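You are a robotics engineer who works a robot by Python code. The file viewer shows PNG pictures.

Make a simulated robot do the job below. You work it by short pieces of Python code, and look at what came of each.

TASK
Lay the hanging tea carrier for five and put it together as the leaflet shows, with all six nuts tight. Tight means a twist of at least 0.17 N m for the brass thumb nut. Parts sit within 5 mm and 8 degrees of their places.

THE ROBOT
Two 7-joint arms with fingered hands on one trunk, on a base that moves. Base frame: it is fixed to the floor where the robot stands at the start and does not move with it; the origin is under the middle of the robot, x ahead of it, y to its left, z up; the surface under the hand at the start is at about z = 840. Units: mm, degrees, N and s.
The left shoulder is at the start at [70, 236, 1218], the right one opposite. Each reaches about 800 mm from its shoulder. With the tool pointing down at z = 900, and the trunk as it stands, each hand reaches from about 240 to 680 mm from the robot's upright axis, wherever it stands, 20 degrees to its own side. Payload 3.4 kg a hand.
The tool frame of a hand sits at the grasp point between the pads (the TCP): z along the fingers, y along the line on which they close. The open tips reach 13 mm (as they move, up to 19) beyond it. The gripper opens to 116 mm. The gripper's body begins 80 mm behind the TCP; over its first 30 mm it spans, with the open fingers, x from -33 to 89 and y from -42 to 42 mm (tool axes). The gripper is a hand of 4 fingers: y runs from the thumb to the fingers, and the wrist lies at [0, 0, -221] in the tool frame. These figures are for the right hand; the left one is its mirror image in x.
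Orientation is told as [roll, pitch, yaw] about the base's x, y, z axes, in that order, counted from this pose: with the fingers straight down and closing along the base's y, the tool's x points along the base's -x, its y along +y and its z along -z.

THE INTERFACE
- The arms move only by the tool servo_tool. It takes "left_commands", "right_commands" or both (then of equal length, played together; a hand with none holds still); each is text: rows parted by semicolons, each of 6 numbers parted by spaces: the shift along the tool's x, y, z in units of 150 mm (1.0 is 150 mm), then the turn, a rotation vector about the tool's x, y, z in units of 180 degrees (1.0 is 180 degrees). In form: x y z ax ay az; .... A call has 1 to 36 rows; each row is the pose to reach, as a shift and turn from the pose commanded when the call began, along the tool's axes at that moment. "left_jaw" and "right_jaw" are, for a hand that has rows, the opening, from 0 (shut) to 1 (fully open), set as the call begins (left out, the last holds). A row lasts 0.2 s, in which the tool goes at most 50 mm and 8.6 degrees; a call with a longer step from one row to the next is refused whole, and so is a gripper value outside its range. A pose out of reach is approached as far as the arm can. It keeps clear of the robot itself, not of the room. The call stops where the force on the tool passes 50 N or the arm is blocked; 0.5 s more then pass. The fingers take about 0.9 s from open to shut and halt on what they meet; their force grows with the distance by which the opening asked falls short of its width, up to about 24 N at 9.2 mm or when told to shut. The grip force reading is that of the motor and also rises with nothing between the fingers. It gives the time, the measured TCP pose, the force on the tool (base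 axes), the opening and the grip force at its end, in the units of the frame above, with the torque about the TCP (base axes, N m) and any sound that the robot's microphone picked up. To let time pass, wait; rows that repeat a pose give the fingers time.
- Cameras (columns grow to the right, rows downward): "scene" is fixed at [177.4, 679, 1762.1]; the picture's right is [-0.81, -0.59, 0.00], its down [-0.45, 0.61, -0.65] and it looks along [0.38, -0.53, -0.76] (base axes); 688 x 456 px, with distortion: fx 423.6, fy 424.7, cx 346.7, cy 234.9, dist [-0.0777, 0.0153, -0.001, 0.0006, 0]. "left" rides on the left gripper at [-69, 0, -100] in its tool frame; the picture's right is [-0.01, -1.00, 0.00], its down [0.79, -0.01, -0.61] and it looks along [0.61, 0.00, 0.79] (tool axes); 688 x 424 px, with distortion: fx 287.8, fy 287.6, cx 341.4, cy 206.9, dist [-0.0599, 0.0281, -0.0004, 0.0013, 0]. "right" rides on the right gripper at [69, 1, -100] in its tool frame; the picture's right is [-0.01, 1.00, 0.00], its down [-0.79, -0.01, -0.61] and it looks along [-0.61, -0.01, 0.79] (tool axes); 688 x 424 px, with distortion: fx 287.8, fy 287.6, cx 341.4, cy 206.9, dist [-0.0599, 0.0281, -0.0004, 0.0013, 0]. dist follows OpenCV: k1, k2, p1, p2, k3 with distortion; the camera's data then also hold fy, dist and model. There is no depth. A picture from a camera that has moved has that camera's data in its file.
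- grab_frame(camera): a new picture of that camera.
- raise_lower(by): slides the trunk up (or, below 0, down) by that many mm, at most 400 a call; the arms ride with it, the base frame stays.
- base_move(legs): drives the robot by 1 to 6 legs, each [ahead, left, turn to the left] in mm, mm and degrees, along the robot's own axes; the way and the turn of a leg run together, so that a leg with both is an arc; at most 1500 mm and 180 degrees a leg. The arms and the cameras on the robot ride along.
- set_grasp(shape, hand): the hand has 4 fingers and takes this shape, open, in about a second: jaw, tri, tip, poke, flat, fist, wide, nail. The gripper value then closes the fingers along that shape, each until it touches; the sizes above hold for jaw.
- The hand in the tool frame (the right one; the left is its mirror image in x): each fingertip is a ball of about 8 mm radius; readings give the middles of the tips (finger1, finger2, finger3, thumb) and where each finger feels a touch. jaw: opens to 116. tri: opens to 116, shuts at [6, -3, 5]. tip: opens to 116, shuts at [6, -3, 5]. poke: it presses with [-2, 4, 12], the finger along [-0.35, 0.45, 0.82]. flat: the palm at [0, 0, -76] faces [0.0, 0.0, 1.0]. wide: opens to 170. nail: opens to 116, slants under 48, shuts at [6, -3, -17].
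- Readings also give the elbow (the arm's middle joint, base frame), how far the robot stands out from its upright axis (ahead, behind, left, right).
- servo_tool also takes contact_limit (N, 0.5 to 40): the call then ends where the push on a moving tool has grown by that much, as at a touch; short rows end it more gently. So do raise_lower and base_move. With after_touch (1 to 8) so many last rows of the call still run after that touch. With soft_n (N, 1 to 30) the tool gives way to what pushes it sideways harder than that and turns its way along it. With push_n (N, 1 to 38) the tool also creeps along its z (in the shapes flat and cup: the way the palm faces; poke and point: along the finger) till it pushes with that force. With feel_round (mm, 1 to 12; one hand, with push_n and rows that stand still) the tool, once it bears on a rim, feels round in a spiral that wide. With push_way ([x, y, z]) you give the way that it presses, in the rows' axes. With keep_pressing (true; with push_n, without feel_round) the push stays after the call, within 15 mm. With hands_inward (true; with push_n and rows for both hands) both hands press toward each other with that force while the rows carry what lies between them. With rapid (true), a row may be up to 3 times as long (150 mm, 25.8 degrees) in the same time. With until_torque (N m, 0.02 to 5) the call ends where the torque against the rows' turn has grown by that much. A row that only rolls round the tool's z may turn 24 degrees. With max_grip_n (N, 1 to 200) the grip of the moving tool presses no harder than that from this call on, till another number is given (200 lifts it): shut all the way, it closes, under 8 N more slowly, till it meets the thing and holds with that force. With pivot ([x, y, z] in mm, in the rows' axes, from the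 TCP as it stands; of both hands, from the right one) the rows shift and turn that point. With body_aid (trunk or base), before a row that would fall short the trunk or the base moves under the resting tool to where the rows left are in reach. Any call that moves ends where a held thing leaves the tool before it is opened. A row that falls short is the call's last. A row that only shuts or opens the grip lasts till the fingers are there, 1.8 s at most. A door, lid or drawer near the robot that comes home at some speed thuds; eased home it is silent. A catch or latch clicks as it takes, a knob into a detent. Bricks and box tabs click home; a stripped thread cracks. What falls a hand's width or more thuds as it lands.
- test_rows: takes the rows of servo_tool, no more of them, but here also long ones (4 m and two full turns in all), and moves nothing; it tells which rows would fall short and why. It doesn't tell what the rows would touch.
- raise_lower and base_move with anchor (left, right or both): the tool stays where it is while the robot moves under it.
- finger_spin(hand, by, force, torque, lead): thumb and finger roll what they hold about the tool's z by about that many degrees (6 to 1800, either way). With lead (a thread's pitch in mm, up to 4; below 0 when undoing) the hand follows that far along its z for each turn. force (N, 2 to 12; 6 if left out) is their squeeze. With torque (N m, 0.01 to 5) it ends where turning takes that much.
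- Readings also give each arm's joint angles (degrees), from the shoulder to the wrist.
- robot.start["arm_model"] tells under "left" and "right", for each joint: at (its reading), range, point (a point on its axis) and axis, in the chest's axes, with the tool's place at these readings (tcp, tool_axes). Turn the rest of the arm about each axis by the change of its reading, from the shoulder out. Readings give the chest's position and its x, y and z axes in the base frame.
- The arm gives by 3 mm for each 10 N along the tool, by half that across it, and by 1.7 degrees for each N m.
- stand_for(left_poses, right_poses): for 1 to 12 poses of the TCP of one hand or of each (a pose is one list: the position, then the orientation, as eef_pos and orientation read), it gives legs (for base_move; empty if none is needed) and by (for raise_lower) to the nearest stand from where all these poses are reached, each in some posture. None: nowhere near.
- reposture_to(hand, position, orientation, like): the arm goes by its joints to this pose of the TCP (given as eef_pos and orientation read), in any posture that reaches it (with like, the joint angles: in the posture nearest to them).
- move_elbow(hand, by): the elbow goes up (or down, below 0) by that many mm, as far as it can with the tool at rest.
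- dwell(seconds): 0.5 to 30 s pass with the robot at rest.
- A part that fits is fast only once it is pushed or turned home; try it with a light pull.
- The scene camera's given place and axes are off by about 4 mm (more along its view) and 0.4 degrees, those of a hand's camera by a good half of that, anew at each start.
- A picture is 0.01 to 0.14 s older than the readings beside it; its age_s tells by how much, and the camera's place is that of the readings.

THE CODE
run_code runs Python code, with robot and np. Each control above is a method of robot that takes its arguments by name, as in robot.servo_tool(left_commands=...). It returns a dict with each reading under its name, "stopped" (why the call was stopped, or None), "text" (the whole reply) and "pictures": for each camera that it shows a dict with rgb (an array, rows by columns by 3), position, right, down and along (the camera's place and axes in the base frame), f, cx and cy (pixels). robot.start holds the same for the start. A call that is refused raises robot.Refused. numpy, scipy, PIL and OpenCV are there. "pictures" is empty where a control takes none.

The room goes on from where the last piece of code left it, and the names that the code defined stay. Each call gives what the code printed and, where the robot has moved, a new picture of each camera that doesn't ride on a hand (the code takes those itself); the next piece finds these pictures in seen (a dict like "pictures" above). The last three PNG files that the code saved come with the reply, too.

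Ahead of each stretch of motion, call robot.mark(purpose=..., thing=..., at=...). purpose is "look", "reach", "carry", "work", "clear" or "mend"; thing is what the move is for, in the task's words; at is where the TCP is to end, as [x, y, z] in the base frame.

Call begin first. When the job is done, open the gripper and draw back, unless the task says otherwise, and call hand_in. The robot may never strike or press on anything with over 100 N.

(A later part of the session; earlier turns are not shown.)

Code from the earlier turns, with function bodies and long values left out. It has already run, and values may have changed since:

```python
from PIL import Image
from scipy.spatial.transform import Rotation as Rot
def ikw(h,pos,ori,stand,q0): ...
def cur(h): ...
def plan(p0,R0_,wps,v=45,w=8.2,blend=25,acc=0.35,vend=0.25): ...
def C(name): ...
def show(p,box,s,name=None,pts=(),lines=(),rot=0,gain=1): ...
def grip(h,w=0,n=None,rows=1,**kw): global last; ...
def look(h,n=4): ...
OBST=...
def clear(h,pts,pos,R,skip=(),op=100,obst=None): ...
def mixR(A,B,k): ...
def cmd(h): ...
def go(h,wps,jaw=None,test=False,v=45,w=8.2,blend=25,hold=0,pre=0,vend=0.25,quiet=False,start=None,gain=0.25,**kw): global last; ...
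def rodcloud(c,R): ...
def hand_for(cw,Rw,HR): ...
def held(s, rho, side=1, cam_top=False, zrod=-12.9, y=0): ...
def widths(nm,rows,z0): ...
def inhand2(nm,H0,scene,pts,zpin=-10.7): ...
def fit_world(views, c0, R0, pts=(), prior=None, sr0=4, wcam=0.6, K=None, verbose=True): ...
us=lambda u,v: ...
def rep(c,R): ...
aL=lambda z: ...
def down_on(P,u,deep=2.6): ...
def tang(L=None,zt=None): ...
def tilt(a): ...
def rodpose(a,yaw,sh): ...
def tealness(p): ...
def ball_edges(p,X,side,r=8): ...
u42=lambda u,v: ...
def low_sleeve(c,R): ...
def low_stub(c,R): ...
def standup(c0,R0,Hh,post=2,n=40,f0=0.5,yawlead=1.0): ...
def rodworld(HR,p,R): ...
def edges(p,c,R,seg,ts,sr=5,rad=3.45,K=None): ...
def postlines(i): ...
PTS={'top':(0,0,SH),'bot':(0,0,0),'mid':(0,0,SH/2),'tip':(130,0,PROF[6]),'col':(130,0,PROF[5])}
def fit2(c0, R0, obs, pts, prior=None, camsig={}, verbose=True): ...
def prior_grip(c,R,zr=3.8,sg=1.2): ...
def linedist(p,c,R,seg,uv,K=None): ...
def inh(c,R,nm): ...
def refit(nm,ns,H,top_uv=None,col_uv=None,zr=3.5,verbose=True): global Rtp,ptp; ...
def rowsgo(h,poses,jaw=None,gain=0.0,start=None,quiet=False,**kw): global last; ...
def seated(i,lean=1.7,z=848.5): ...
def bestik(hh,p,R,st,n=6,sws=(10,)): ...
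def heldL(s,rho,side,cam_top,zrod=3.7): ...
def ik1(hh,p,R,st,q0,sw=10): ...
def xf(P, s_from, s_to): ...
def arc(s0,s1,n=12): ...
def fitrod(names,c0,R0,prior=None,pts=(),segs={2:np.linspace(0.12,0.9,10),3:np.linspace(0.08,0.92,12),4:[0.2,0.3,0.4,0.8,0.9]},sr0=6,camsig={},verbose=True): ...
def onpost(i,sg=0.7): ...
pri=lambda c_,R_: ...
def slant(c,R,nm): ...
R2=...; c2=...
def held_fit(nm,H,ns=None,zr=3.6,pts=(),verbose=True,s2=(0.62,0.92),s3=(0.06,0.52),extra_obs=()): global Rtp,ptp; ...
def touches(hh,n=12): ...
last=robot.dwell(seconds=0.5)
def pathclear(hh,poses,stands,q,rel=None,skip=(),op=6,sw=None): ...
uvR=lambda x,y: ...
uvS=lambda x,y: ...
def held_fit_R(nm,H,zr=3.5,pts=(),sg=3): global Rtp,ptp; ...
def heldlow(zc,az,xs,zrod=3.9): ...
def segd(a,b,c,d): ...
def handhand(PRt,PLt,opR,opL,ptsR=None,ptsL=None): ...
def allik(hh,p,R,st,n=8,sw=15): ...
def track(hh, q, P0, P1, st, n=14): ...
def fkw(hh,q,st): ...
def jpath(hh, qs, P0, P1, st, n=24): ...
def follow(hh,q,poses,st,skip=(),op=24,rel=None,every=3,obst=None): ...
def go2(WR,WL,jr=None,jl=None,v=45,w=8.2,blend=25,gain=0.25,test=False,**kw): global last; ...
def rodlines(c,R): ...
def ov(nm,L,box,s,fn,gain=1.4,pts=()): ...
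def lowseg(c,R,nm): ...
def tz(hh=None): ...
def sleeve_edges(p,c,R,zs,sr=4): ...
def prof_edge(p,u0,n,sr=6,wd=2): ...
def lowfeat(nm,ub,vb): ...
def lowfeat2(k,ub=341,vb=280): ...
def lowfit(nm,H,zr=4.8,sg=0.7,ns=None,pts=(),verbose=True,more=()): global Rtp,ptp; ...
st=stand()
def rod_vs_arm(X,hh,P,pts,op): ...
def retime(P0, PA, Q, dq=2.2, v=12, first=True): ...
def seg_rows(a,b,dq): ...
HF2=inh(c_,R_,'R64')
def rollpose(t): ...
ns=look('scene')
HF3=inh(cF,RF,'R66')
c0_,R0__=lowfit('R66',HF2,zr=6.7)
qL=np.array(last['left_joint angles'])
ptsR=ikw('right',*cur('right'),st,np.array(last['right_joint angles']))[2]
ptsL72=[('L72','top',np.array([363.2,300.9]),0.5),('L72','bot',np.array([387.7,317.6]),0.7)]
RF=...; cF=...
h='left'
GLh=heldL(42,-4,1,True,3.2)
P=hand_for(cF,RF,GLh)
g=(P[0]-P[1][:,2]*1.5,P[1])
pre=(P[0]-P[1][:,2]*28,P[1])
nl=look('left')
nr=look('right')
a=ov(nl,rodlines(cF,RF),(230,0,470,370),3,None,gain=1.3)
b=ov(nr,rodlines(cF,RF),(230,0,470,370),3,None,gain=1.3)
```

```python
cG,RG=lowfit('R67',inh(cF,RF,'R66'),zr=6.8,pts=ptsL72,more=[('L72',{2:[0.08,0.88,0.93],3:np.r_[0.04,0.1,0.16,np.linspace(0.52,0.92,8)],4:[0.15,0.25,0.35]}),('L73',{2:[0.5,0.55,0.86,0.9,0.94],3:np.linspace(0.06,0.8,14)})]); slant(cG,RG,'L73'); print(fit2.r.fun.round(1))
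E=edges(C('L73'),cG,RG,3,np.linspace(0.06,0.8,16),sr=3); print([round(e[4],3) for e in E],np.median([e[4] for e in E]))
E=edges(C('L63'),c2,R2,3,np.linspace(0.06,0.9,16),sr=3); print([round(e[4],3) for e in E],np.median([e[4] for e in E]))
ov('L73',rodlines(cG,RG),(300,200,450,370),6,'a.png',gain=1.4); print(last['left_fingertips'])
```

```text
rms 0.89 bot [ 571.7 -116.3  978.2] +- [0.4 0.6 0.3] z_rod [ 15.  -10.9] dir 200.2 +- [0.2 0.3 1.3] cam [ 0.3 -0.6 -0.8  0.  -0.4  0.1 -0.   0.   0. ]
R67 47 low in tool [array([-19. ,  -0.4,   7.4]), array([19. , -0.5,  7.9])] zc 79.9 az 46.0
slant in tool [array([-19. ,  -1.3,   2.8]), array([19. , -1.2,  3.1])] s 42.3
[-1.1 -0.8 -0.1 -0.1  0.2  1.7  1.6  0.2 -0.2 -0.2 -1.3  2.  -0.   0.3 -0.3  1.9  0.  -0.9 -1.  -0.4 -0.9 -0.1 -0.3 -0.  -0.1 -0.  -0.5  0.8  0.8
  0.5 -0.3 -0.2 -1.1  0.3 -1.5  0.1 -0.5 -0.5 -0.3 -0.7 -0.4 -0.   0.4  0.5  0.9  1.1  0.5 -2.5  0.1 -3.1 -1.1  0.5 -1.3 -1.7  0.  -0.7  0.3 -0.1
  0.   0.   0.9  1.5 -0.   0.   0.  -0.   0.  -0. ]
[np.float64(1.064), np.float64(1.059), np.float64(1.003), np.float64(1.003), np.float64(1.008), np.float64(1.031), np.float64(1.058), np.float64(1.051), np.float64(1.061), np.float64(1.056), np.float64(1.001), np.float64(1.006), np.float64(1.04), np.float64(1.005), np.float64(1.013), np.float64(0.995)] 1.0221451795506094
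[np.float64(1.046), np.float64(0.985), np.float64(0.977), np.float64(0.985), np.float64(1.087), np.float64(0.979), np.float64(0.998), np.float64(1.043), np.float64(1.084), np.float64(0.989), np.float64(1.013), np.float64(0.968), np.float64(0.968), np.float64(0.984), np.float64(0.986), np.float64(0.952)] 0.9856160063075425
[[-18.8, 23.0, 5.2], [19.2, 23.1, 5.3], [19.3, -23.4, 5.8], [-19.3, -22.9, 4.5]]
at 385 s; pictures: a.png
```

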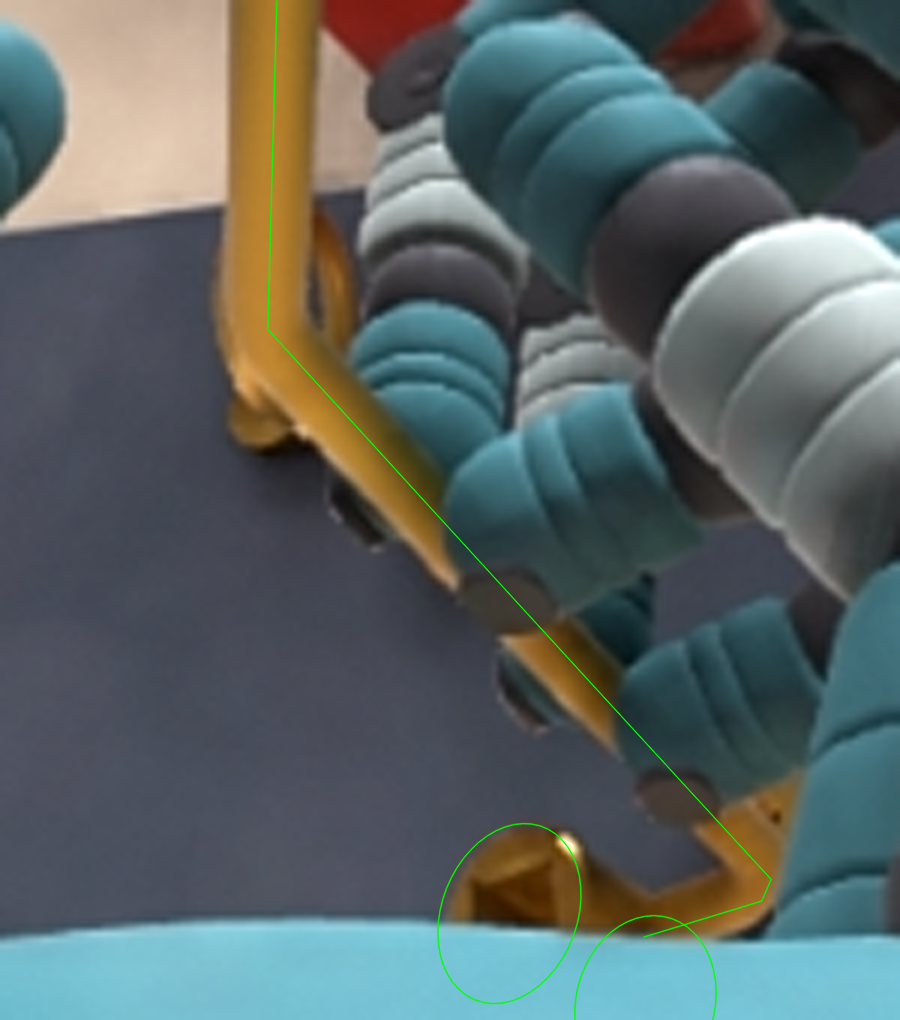

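```python
pc,Rc=cmd(h); pb=cur(h)[0]
r=rowsgo(h,[(pc+Rc@[0,-0.9,0.4],Rc)]*2,jaw=15); print(Rc.T@(cur(h)[0]-pb)); tz('right')
nl=look('left'); print(nl); slant(cG,RG,nl); print(last['left_fingertips'])
E=edges(C(nl),cG,RG,3,np.r_[0.06,0.1,0.14,0.3,0.35,0.4,0.6,0.65,0.7,0.75],sr=5)+edges(C(nl),cG,RG,2,[0.86,0.9,0.94],sr=5); print([round(linedist(C(nl),cG,RG,e[0],(e[2]+e[3])/2),1) for e in E],[round(e[4],3) for e in E])
ov(nl,rodlines(cG,RG),(270,0,450,370),3,'a.png',gain=1.4)
```

```text
t 386.0 stopped None base [104.6, -296.6, 35.0] chest z 1320.1
left [543.2, -168.2, 1143.2] [66.4, -55.3, -138.6] F [0.1, 0.0, -0.6] T [-0.01, -0.02, 0.01] w 14.1 g 0.1 q [100.0, 13.7, -126.5, 84.6, 33.2, 41.3, 112.9]
  err [1.47 0.37 1.04]
[ 0.02 -0.44 -1.52]
right touch z at -x [5.1, 6.0] at +x [6.0, 6.0] mean 5.78 w 3.0 g 14.4
L74
slant in tool [array([-19. ,  -0.9,   3.6]), array([19. , -0.8,  3.8])] s 42.7
[[-19.3, 14.6, 4.6], [18.0, 15.0, 4.6], [18.9, -14.9, 3.7], [-18.4, -16.8, 4.3]]
[np.float64(-1.4), np.float64(-1.3), np.float64(-1.3), np.float64(-1.0), np.float64(-1.3), np.float64(-1.1), np.float64(-1.0), np.float64(-0.6), np.float64(-0.7), np.float64(-0.8), np.float64(-1.1), np.float64(-1.0), np.float64(-1.9)] [np.float64(1.078), np.float64(1.034), np.float64(0.998), np.float64(1.049), np.float64(1.069), np.float64(1.08), np.float64(1.021), np.float64(1.029), np.float64(1.049), np.float64(1.042), np.float64(1.034), np.float64(1.036), np.float64(0.89)]
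at 386 s; pictures: scene, a.png
```

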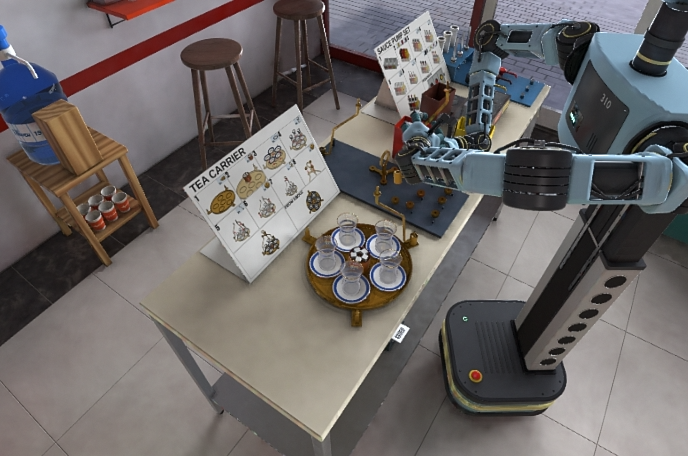

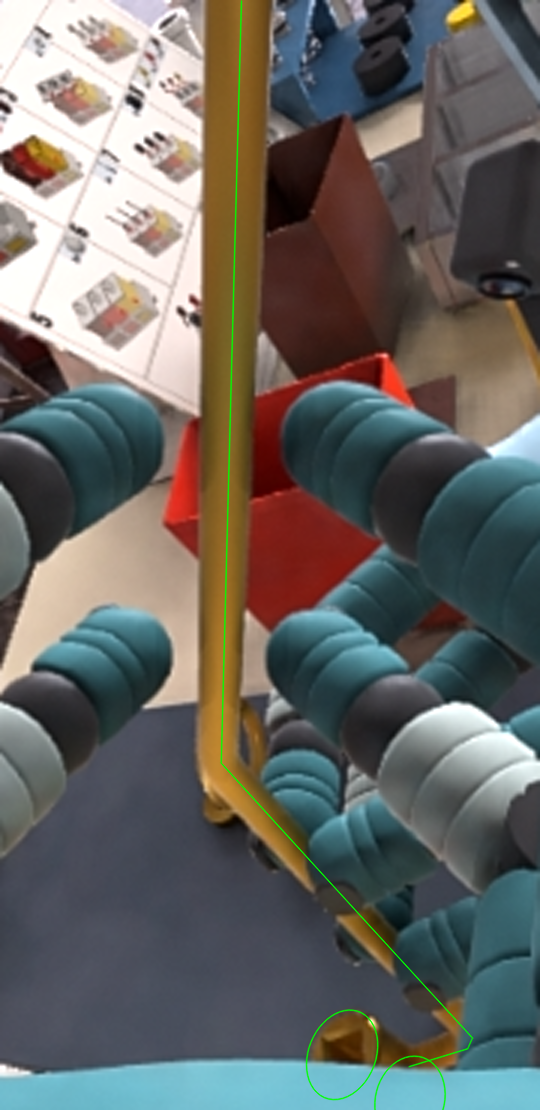

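```python
pb=cur(h)[0]
r=grip(h,0,n=7.5,rows=1); print(tang(),Rc.T@(cur(h)[0]-pb)); tz('left'); tz('right')
nl=look('left'); print(nl); ov(nl,rodlines(cG,RG),(270,0,450,370),3,'a.png',gain=1.4)
```

```text
t 387.3 stopped None base [104.6, -296.6, 35.0] chest z 1320.1
left [543.6, -168.0, 1143.2] [66.4, -55.3, -138.6] F [2.8, 0.4, -0.3] T [0.0, -0.04, -0.02] w 1.9 g 7.3 q [100.0, 13.7, -126.5, 84.6, 33.2, 41.3, 112.9]
  tips [[-19.2, 9.2, 3.7], [19.1, 9.2, 4.7], [19.2, -8.0, 4.2], [-19.0, -6.9, 4.0]] {'left_touch': [[-19.0, 2.7, 0.9], [18.7, 4.0, 1.0], [18.8, -2.6, 0.9], [-19.6, -0.8, 0.8]], 'right_touch': [None, [-19.3, 2.5, 7.0], [-19.5, -4.3, 7.2], [18.9, -4.3, 8.0]]}
[(-23, 2), (-35, -4), (-31, -4), (-28, -6)] [ 0.25  0.37 -0.04]
left touch z at -x [0.9, 0.8] at +x [1.0, 0.9] mean 0.9 w 1.9 g 7.3
right touch z at -x [7.0, 7.2] at +x [8.0] mean 7.4 w 3.0 g 14.8
L75
at 387 s; pictures: scene, a.png
```

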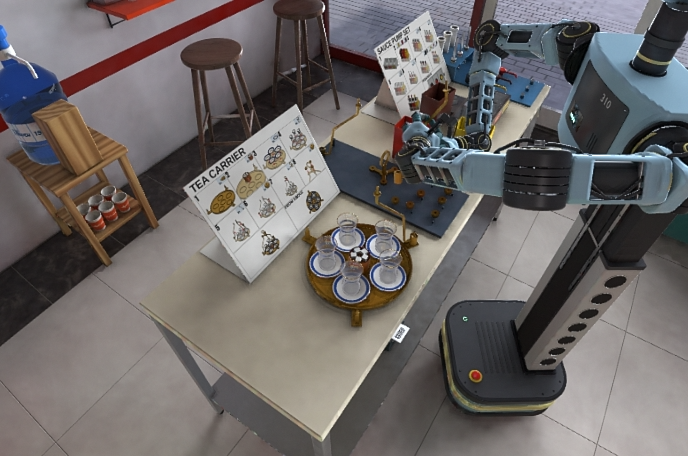

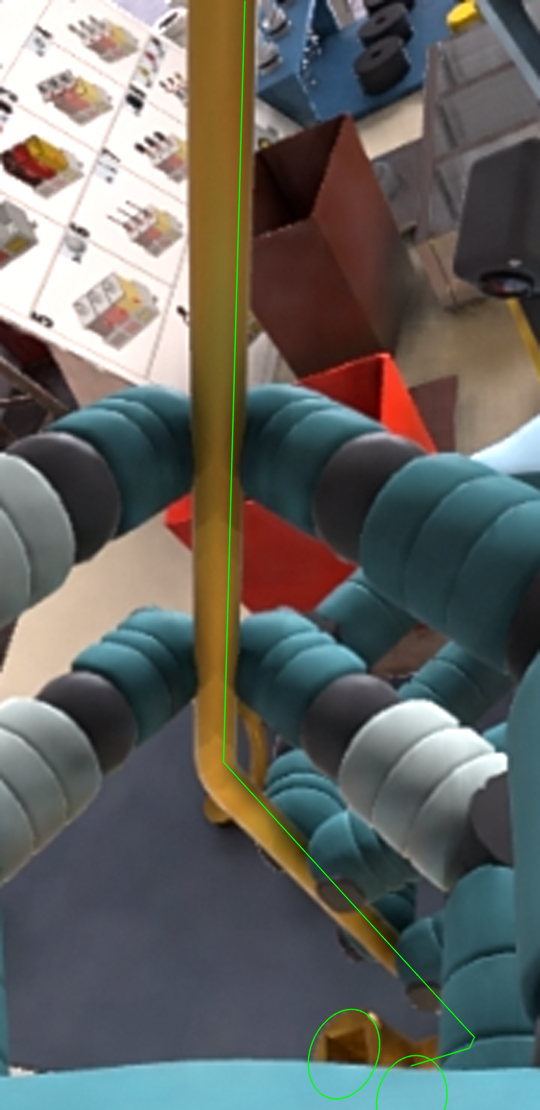

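```python
nl=look('left'); nr=look('right'); ns=look('scene'); print(nl,nr,ns,last['right_fingertips'],last['right_ft_force'],last['right_eef_pos'])
Image.fromarray(np.hstack([show(C(k),(280,0,420,340),3,None,gain=1.3) for k in ('L75',nl,'R67',nr)])).save('a.png')
cH,RH=lowfit(nr,inh(cG,RG,'R67'),zr=9,sg=1.5,more=[(nl,{2:[0.5,0.55,0.86,0.9,0.94],3:np.r_[0.06,0.1,0.3,0.35,0.4,0.6,0.65,0.7,0.75,0.8]}),(ns,{3:np.linspace(0.6,0.9,4)})]); slant(cH,RH,nl)
Image.fromarray(np.hstack([ov(k,rodlines(cH,RH),(280,0,450,370),3,None,gain=1.3) for k in (nl,nr)])).save('b.png')
```

```text
L76 R68 S36 [[19.0, 3.4, 2.5], [-19.1, 6.5, 4.6], [-19.1, -9.0, 4.4], [19.2, -7.7, 4.5]] [-3.3, -1.0, -1.0] [551.3, -151.8, 1059.4]
rms 0.74 bot [ 572.  -117.1  978.2] +- [1.7 2.5 0.7] z_rod [ 15.  -10.1] dir 198.5 +- [0.8 1.4 6.4] cam [-0.4 -0.  -0.2  0.   0.   0.   0.4  0.   0.2]
R68 25 low in tool [array([-19. ,  -0.5,   8.6]), array([19. , -0.9,  9.7])] zc 79.8 az 47.6
slant in tool [array([-19. ,   0. ,  -0.6]), array([19. , -0.1,  0.9])] s 42.6
at 387 s; pictures: a.png, b.png
```

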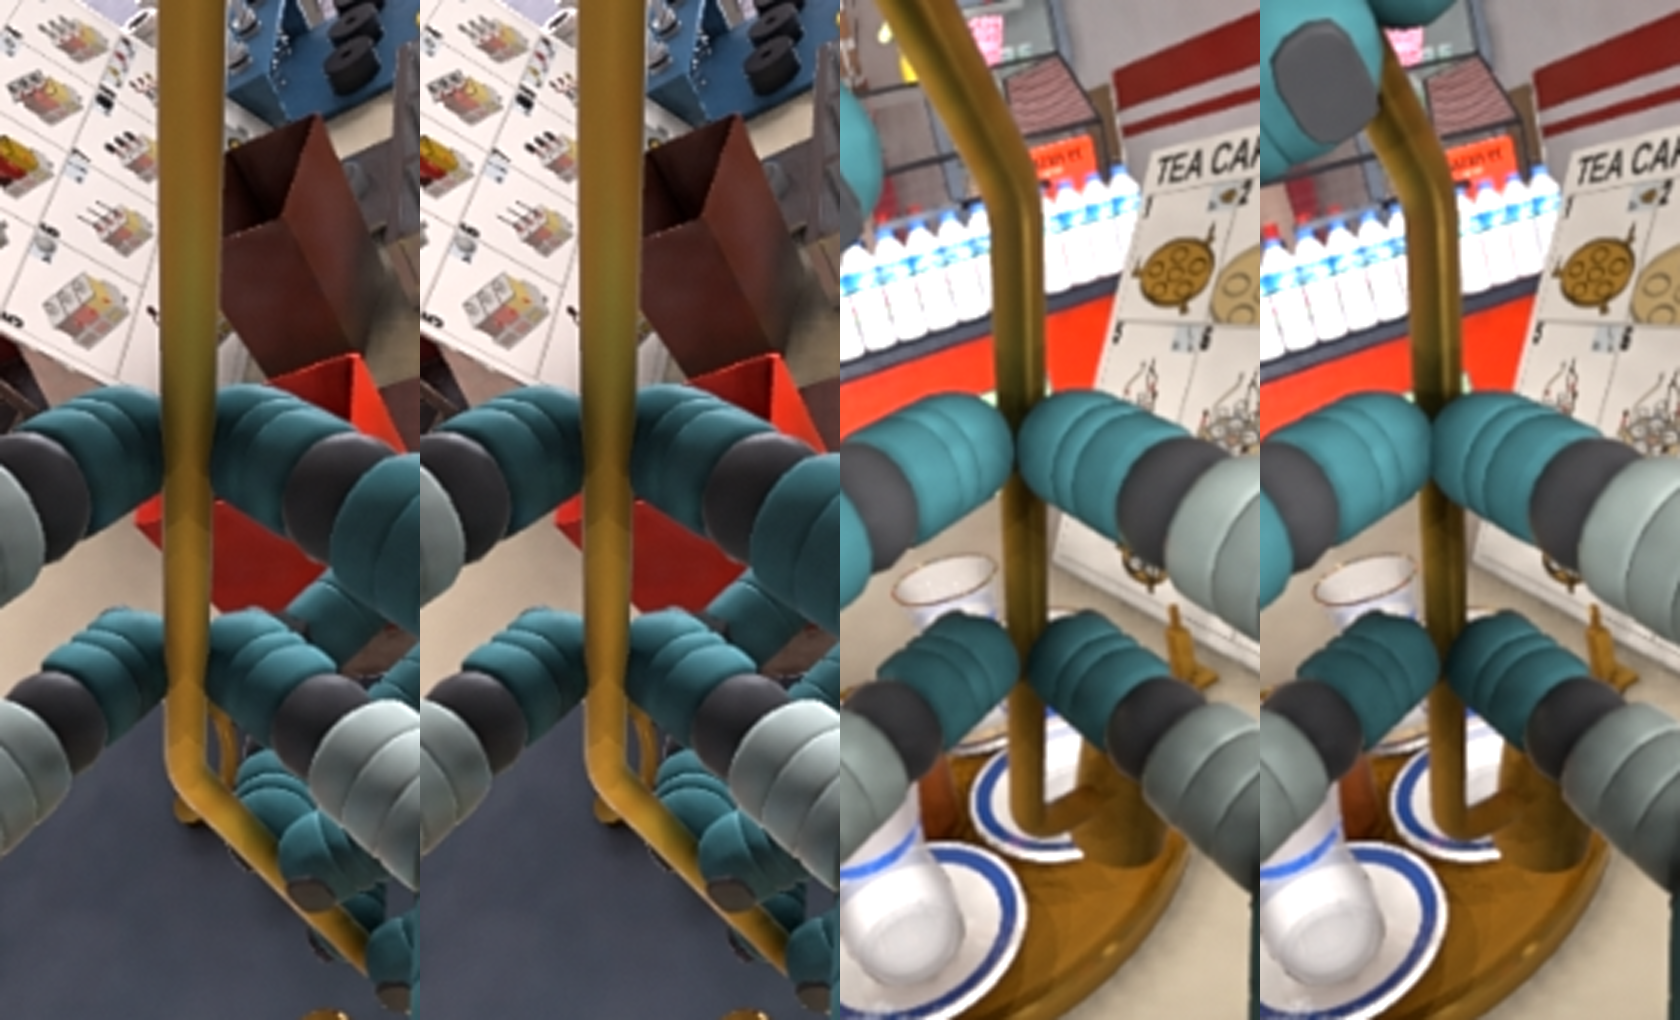

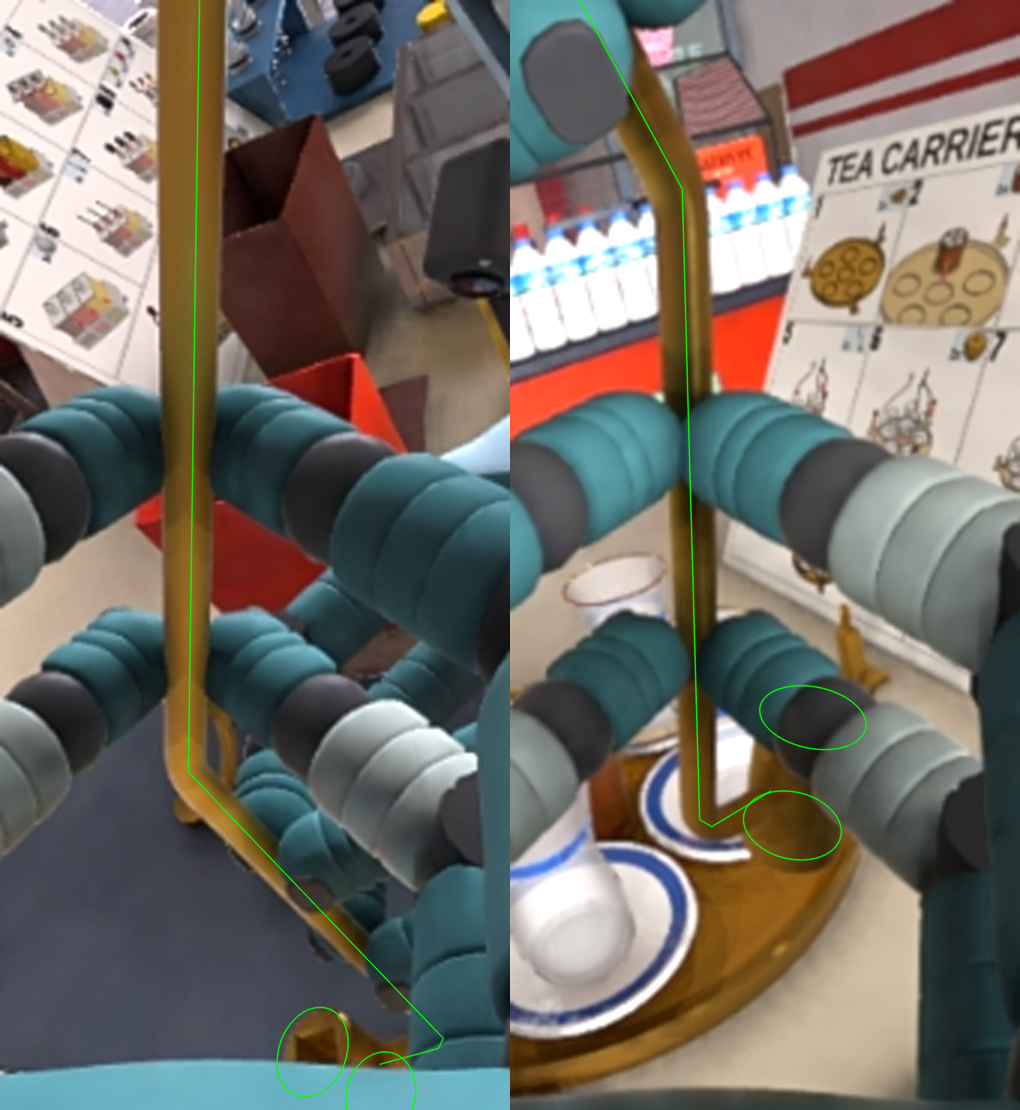

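```python
h='right'; pc,Rc=cmd(h); pb=cur(h)[0]
Rn=Rc@Rot.from_rotvec([0,np.radians(-1.2),0]).as_matrix(); print(Rc.T@Rn@[19,0,0])
r=rowsgo(h,[(pc+Rc@[0,0,0.5],Rc),(pc+Rc@[0,-0.3,3],mixR(Rc,Rn,0.6)),(pc+Rc@[0,-0.4,4.4],Rn)],jaw=15); print(Rc.T@(cur(h)[0]-pb)); tz('left'); tz('right')
nl=look('left'); nr=look('right'); ns=look('scene'); print(nl,nr,ns,last['right_fingertips'],last['left_fingertips'],last['left_grip_width'])
Image.fromarray(np.hstack([show(C(k),(280,0,420,340),3,None,gain=1.3) for k in ('L76',nl,'R68',nr)])).save('a.png')
```

```text
[19.  -0.   0.4]
t 388.4 stopped stopped in row 1 (left hand): the held thing left the tool; the commanded pose is now the measured one base [104.6, -296.6, 35.0] chest z 1320.1
right [552.0, -151.6, 1060.6] [-127.0, 74.0, 116.5] F [-0.4, 0.4, 0.4] T [0.01, -0.03, 0.01] w 11.8 g 0.0 q [62.6, 59.5, -124.9, 117.6, -81.4, -70.2, -119.3]
  >> heard: thud
  err [0. 0. 0.]
[1.19 0.28 0.69]
no touch
no touch
L77 R69 S37 [[19.5, 11.5, 4.1], [-18.2, 11.4, 3.7], [-19.3, -12.5, 3.3], [19.1, -14.0, 4.5]] [[-19.6, 7.1, 4.7], [18.6, 6.4, 3.1], [19.1, -5.9, 2.9], [-19.3, -4.4, 2.7]] 0.5
at 388 s; pictures: scene, a.png
```

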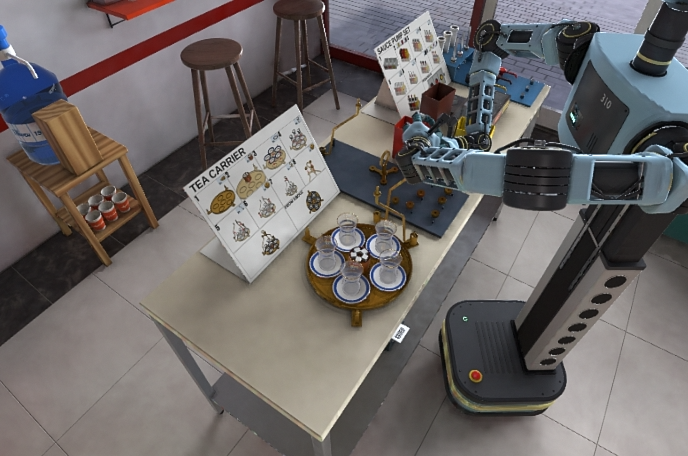

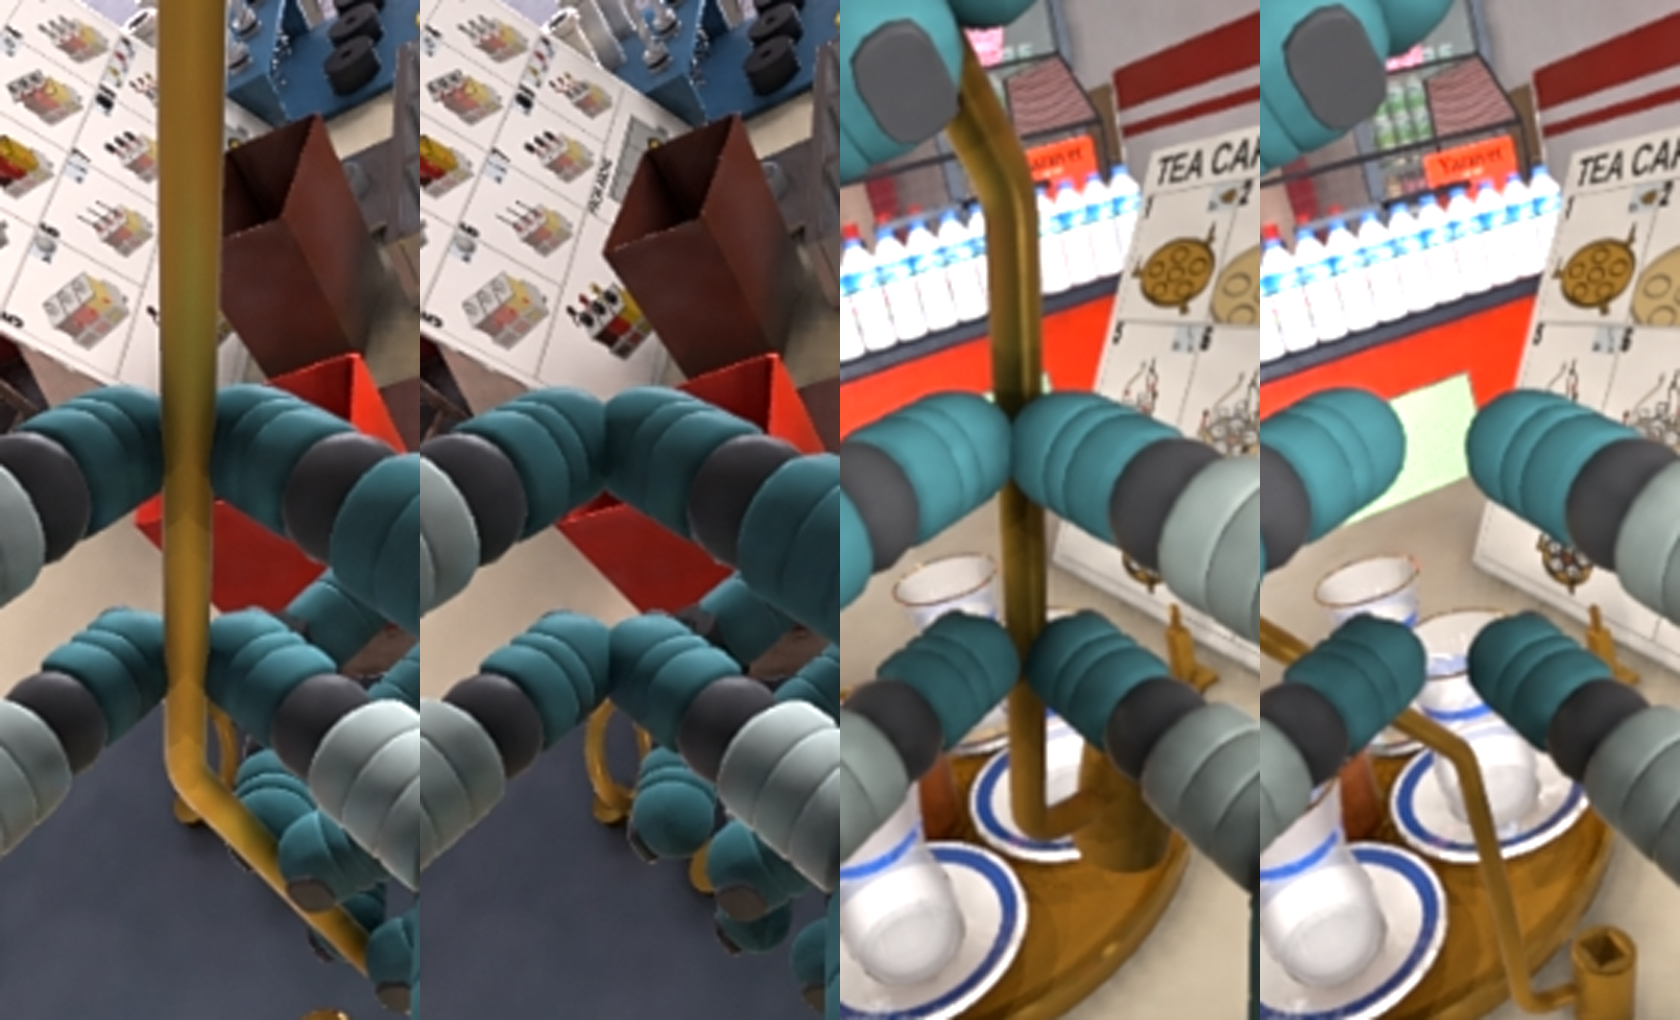

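```python
import inspect
a=look('right'); b=look('left'); c_=look('scene'); print(a,b,c_)
show(C(a),(0,0,688,424),2,'a.png',gain=1.3); show(C(b),(0,0,688,424),2,'b.png',gain=1.3); show(C(c_),(300,120,480,290),7,'c.png',gain=1.2)
print(last['text'])
```

```text
R70 L78 S38
time: 388.4
left_eef_pos: [543.0, -168.1, 1143.3]
left_orientation: [66.4, -55.3, -138.5]
left_ft_force: [-0.1, 0.2, 0.0]
left_wrist_torque: [0.01, 0.0, -0.01]
left_grip_width: 0.5
left_finger_force: 7.4
left_shape: jaw
left_fingertips: [[-19.6, 7.1, 4.7], [18.6, 6.4, 3.1], [19.1, -5.9, 2.9], [-19.3, -4.4, 2.7]]
left_joint angles: [100.0, 13.7, -126.5, 84.6, 33.2, 41.3, 112.9]
left_elbow: [217.6, 132.2, 1353.8]
right_eef_pos: [552.0, -151.6, 1060.6]
right_orientation: [-127.0, 74.0, 116.5]
right_ft_force: [-0.4, 0.4, 0.4]
right_wrist_torque: [0.01, -0.03, 0.01]
right_grip_width: 11.8
right_finger_force: 0.0
right_shape: jaw
right_fingertips: [[19.5, 11.5, 4.1], [-18.2, 11.4, 3.7], [-19.3, -12.5, 3.3], [19.1, -14.0, 4.5]]
right_joint angles: [62.6, 59.5, -124.9, 117.6, -81.4, -70.2, -119.3]
right_elbow: [531.6, -553.7, 1232.3]
right joints allow a turn about the tool's z of: [290.0, -50.0]
trunk travel left (down, up): [-827.0, 113.0]
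robot x, y, heading: [104.6, -296.6, 35.0]
stands out: [540.0, 263.0, 351.0, 535.0]
chest position: [103.8, -292.9, 1320.1]
chest axes: [[0.8168, 0.5769, -0.0025], [-0.5769, 0.8168, 0.0009], [0.0026, 0.0008, 1.0]]
heard: thud
stopped in row 1 (left hand): the held thing left the tool; the commanded pose is now the measured one
at 388 s; pictures: a.png, b.png, c.png
```

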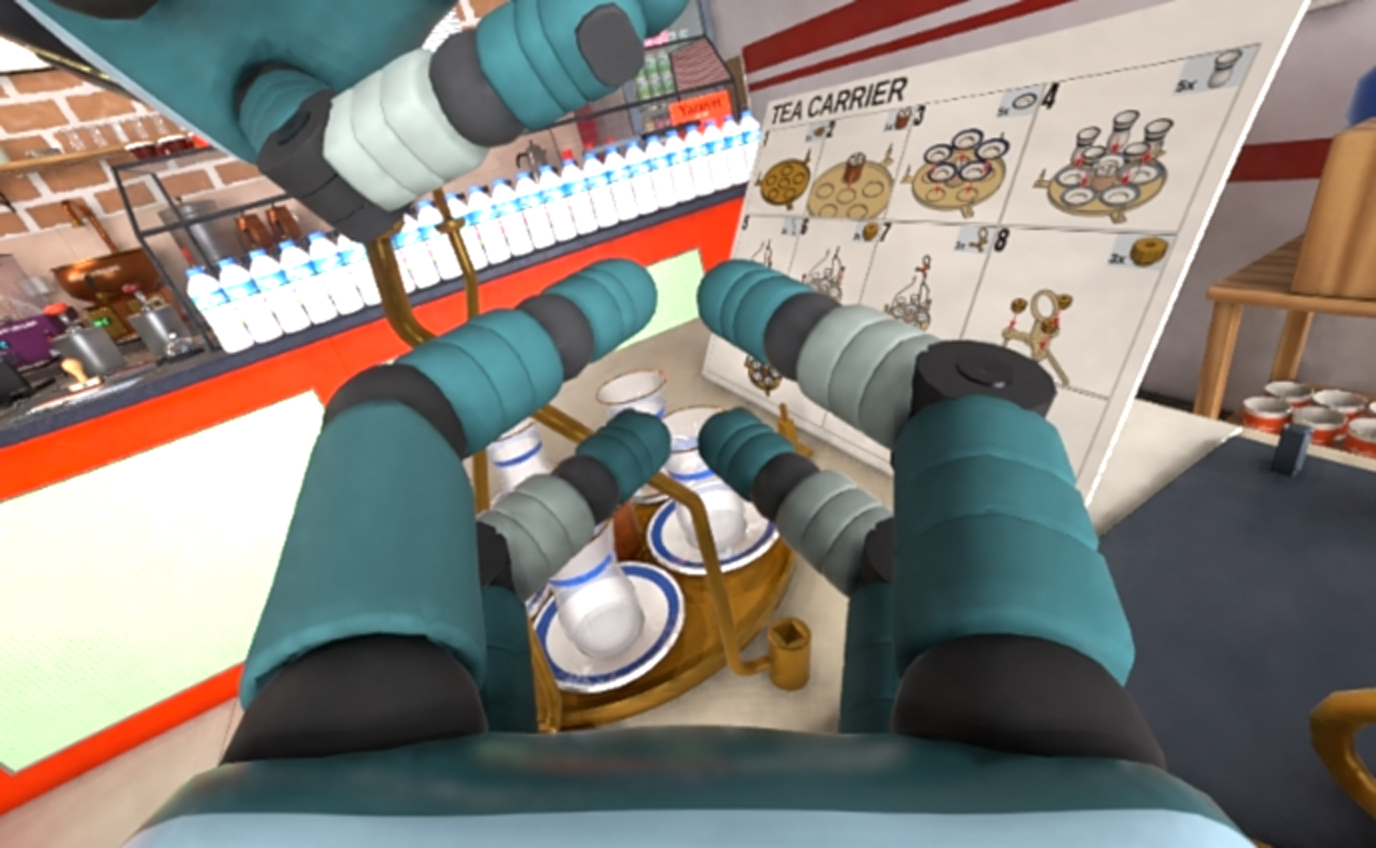

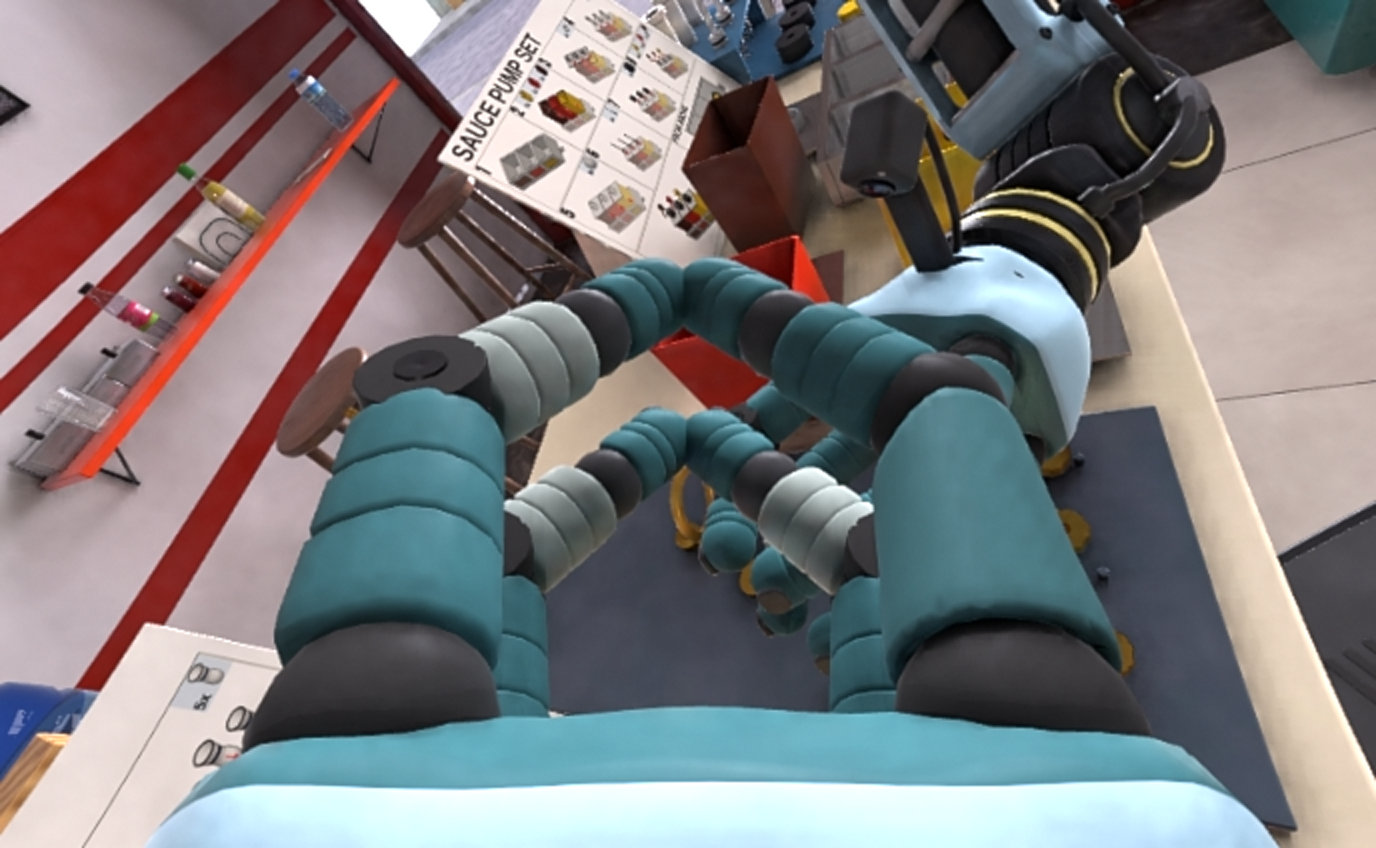

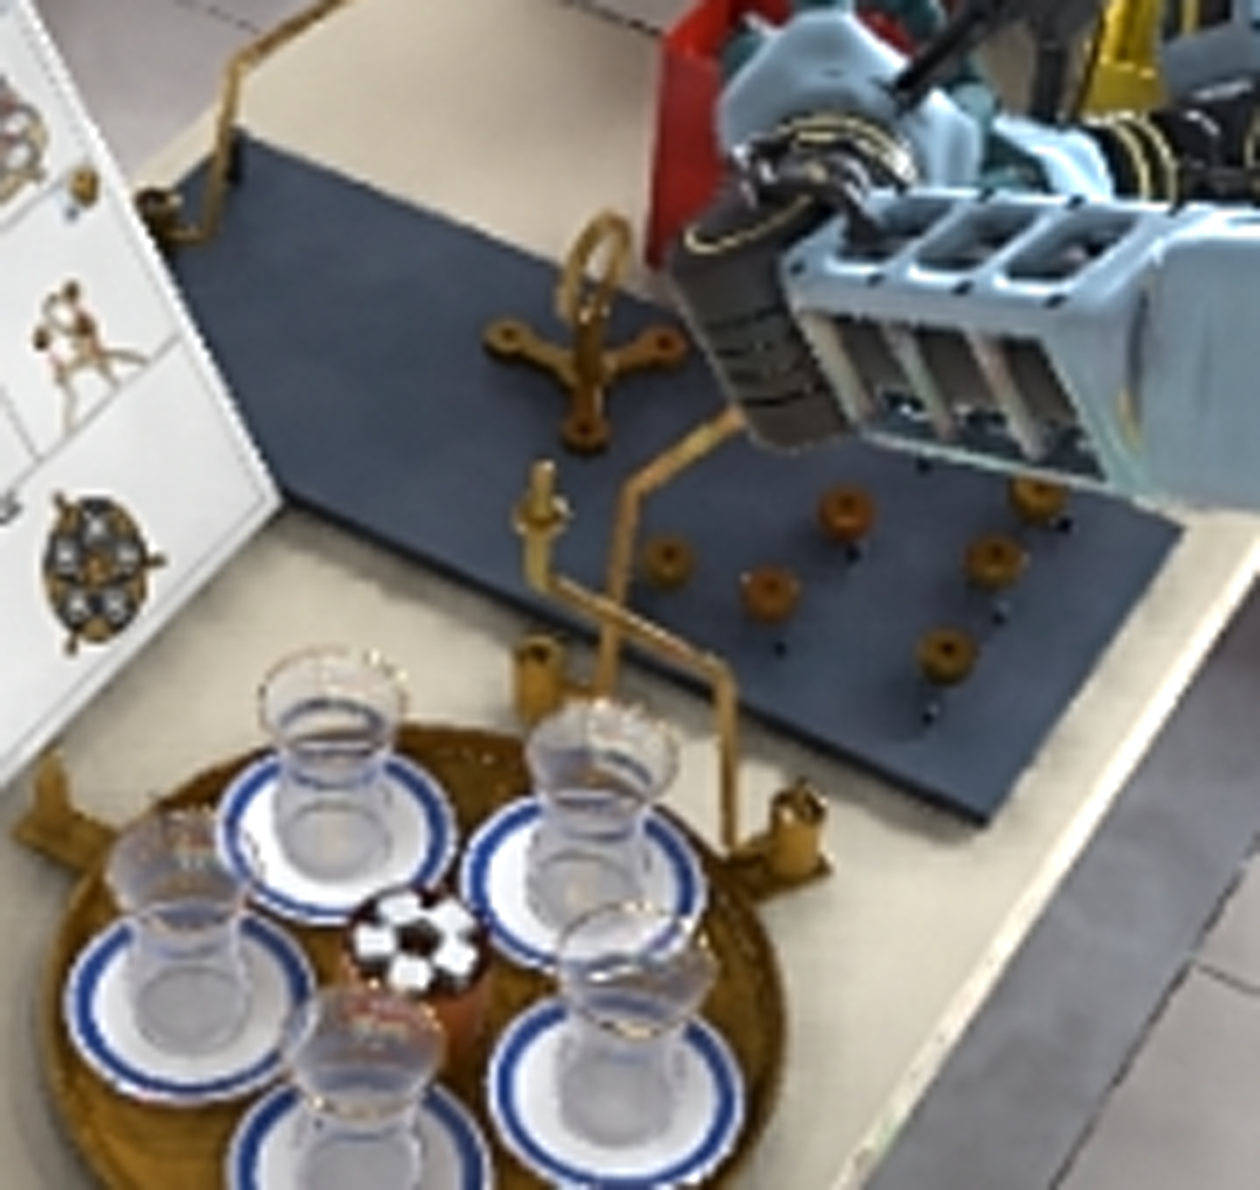

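```python
print(PTS)
show(C('R70'),(170,80,430,360),5,'a.png',gain=1.4); show(C('S38'),(360,160,430,235),16,'c.png',gain=1.3)
```

```text
{'top': (0, 0, 30.0), 'bot': (0, 0, 0), 'mid': (0, 0, 15.0), 'tip': (130, 0, np.float64(266.9681696619292)), 'col': (130, 0, np.float64(245.7145555287373))}
at 388 s; pictures: a.png, c.png
```

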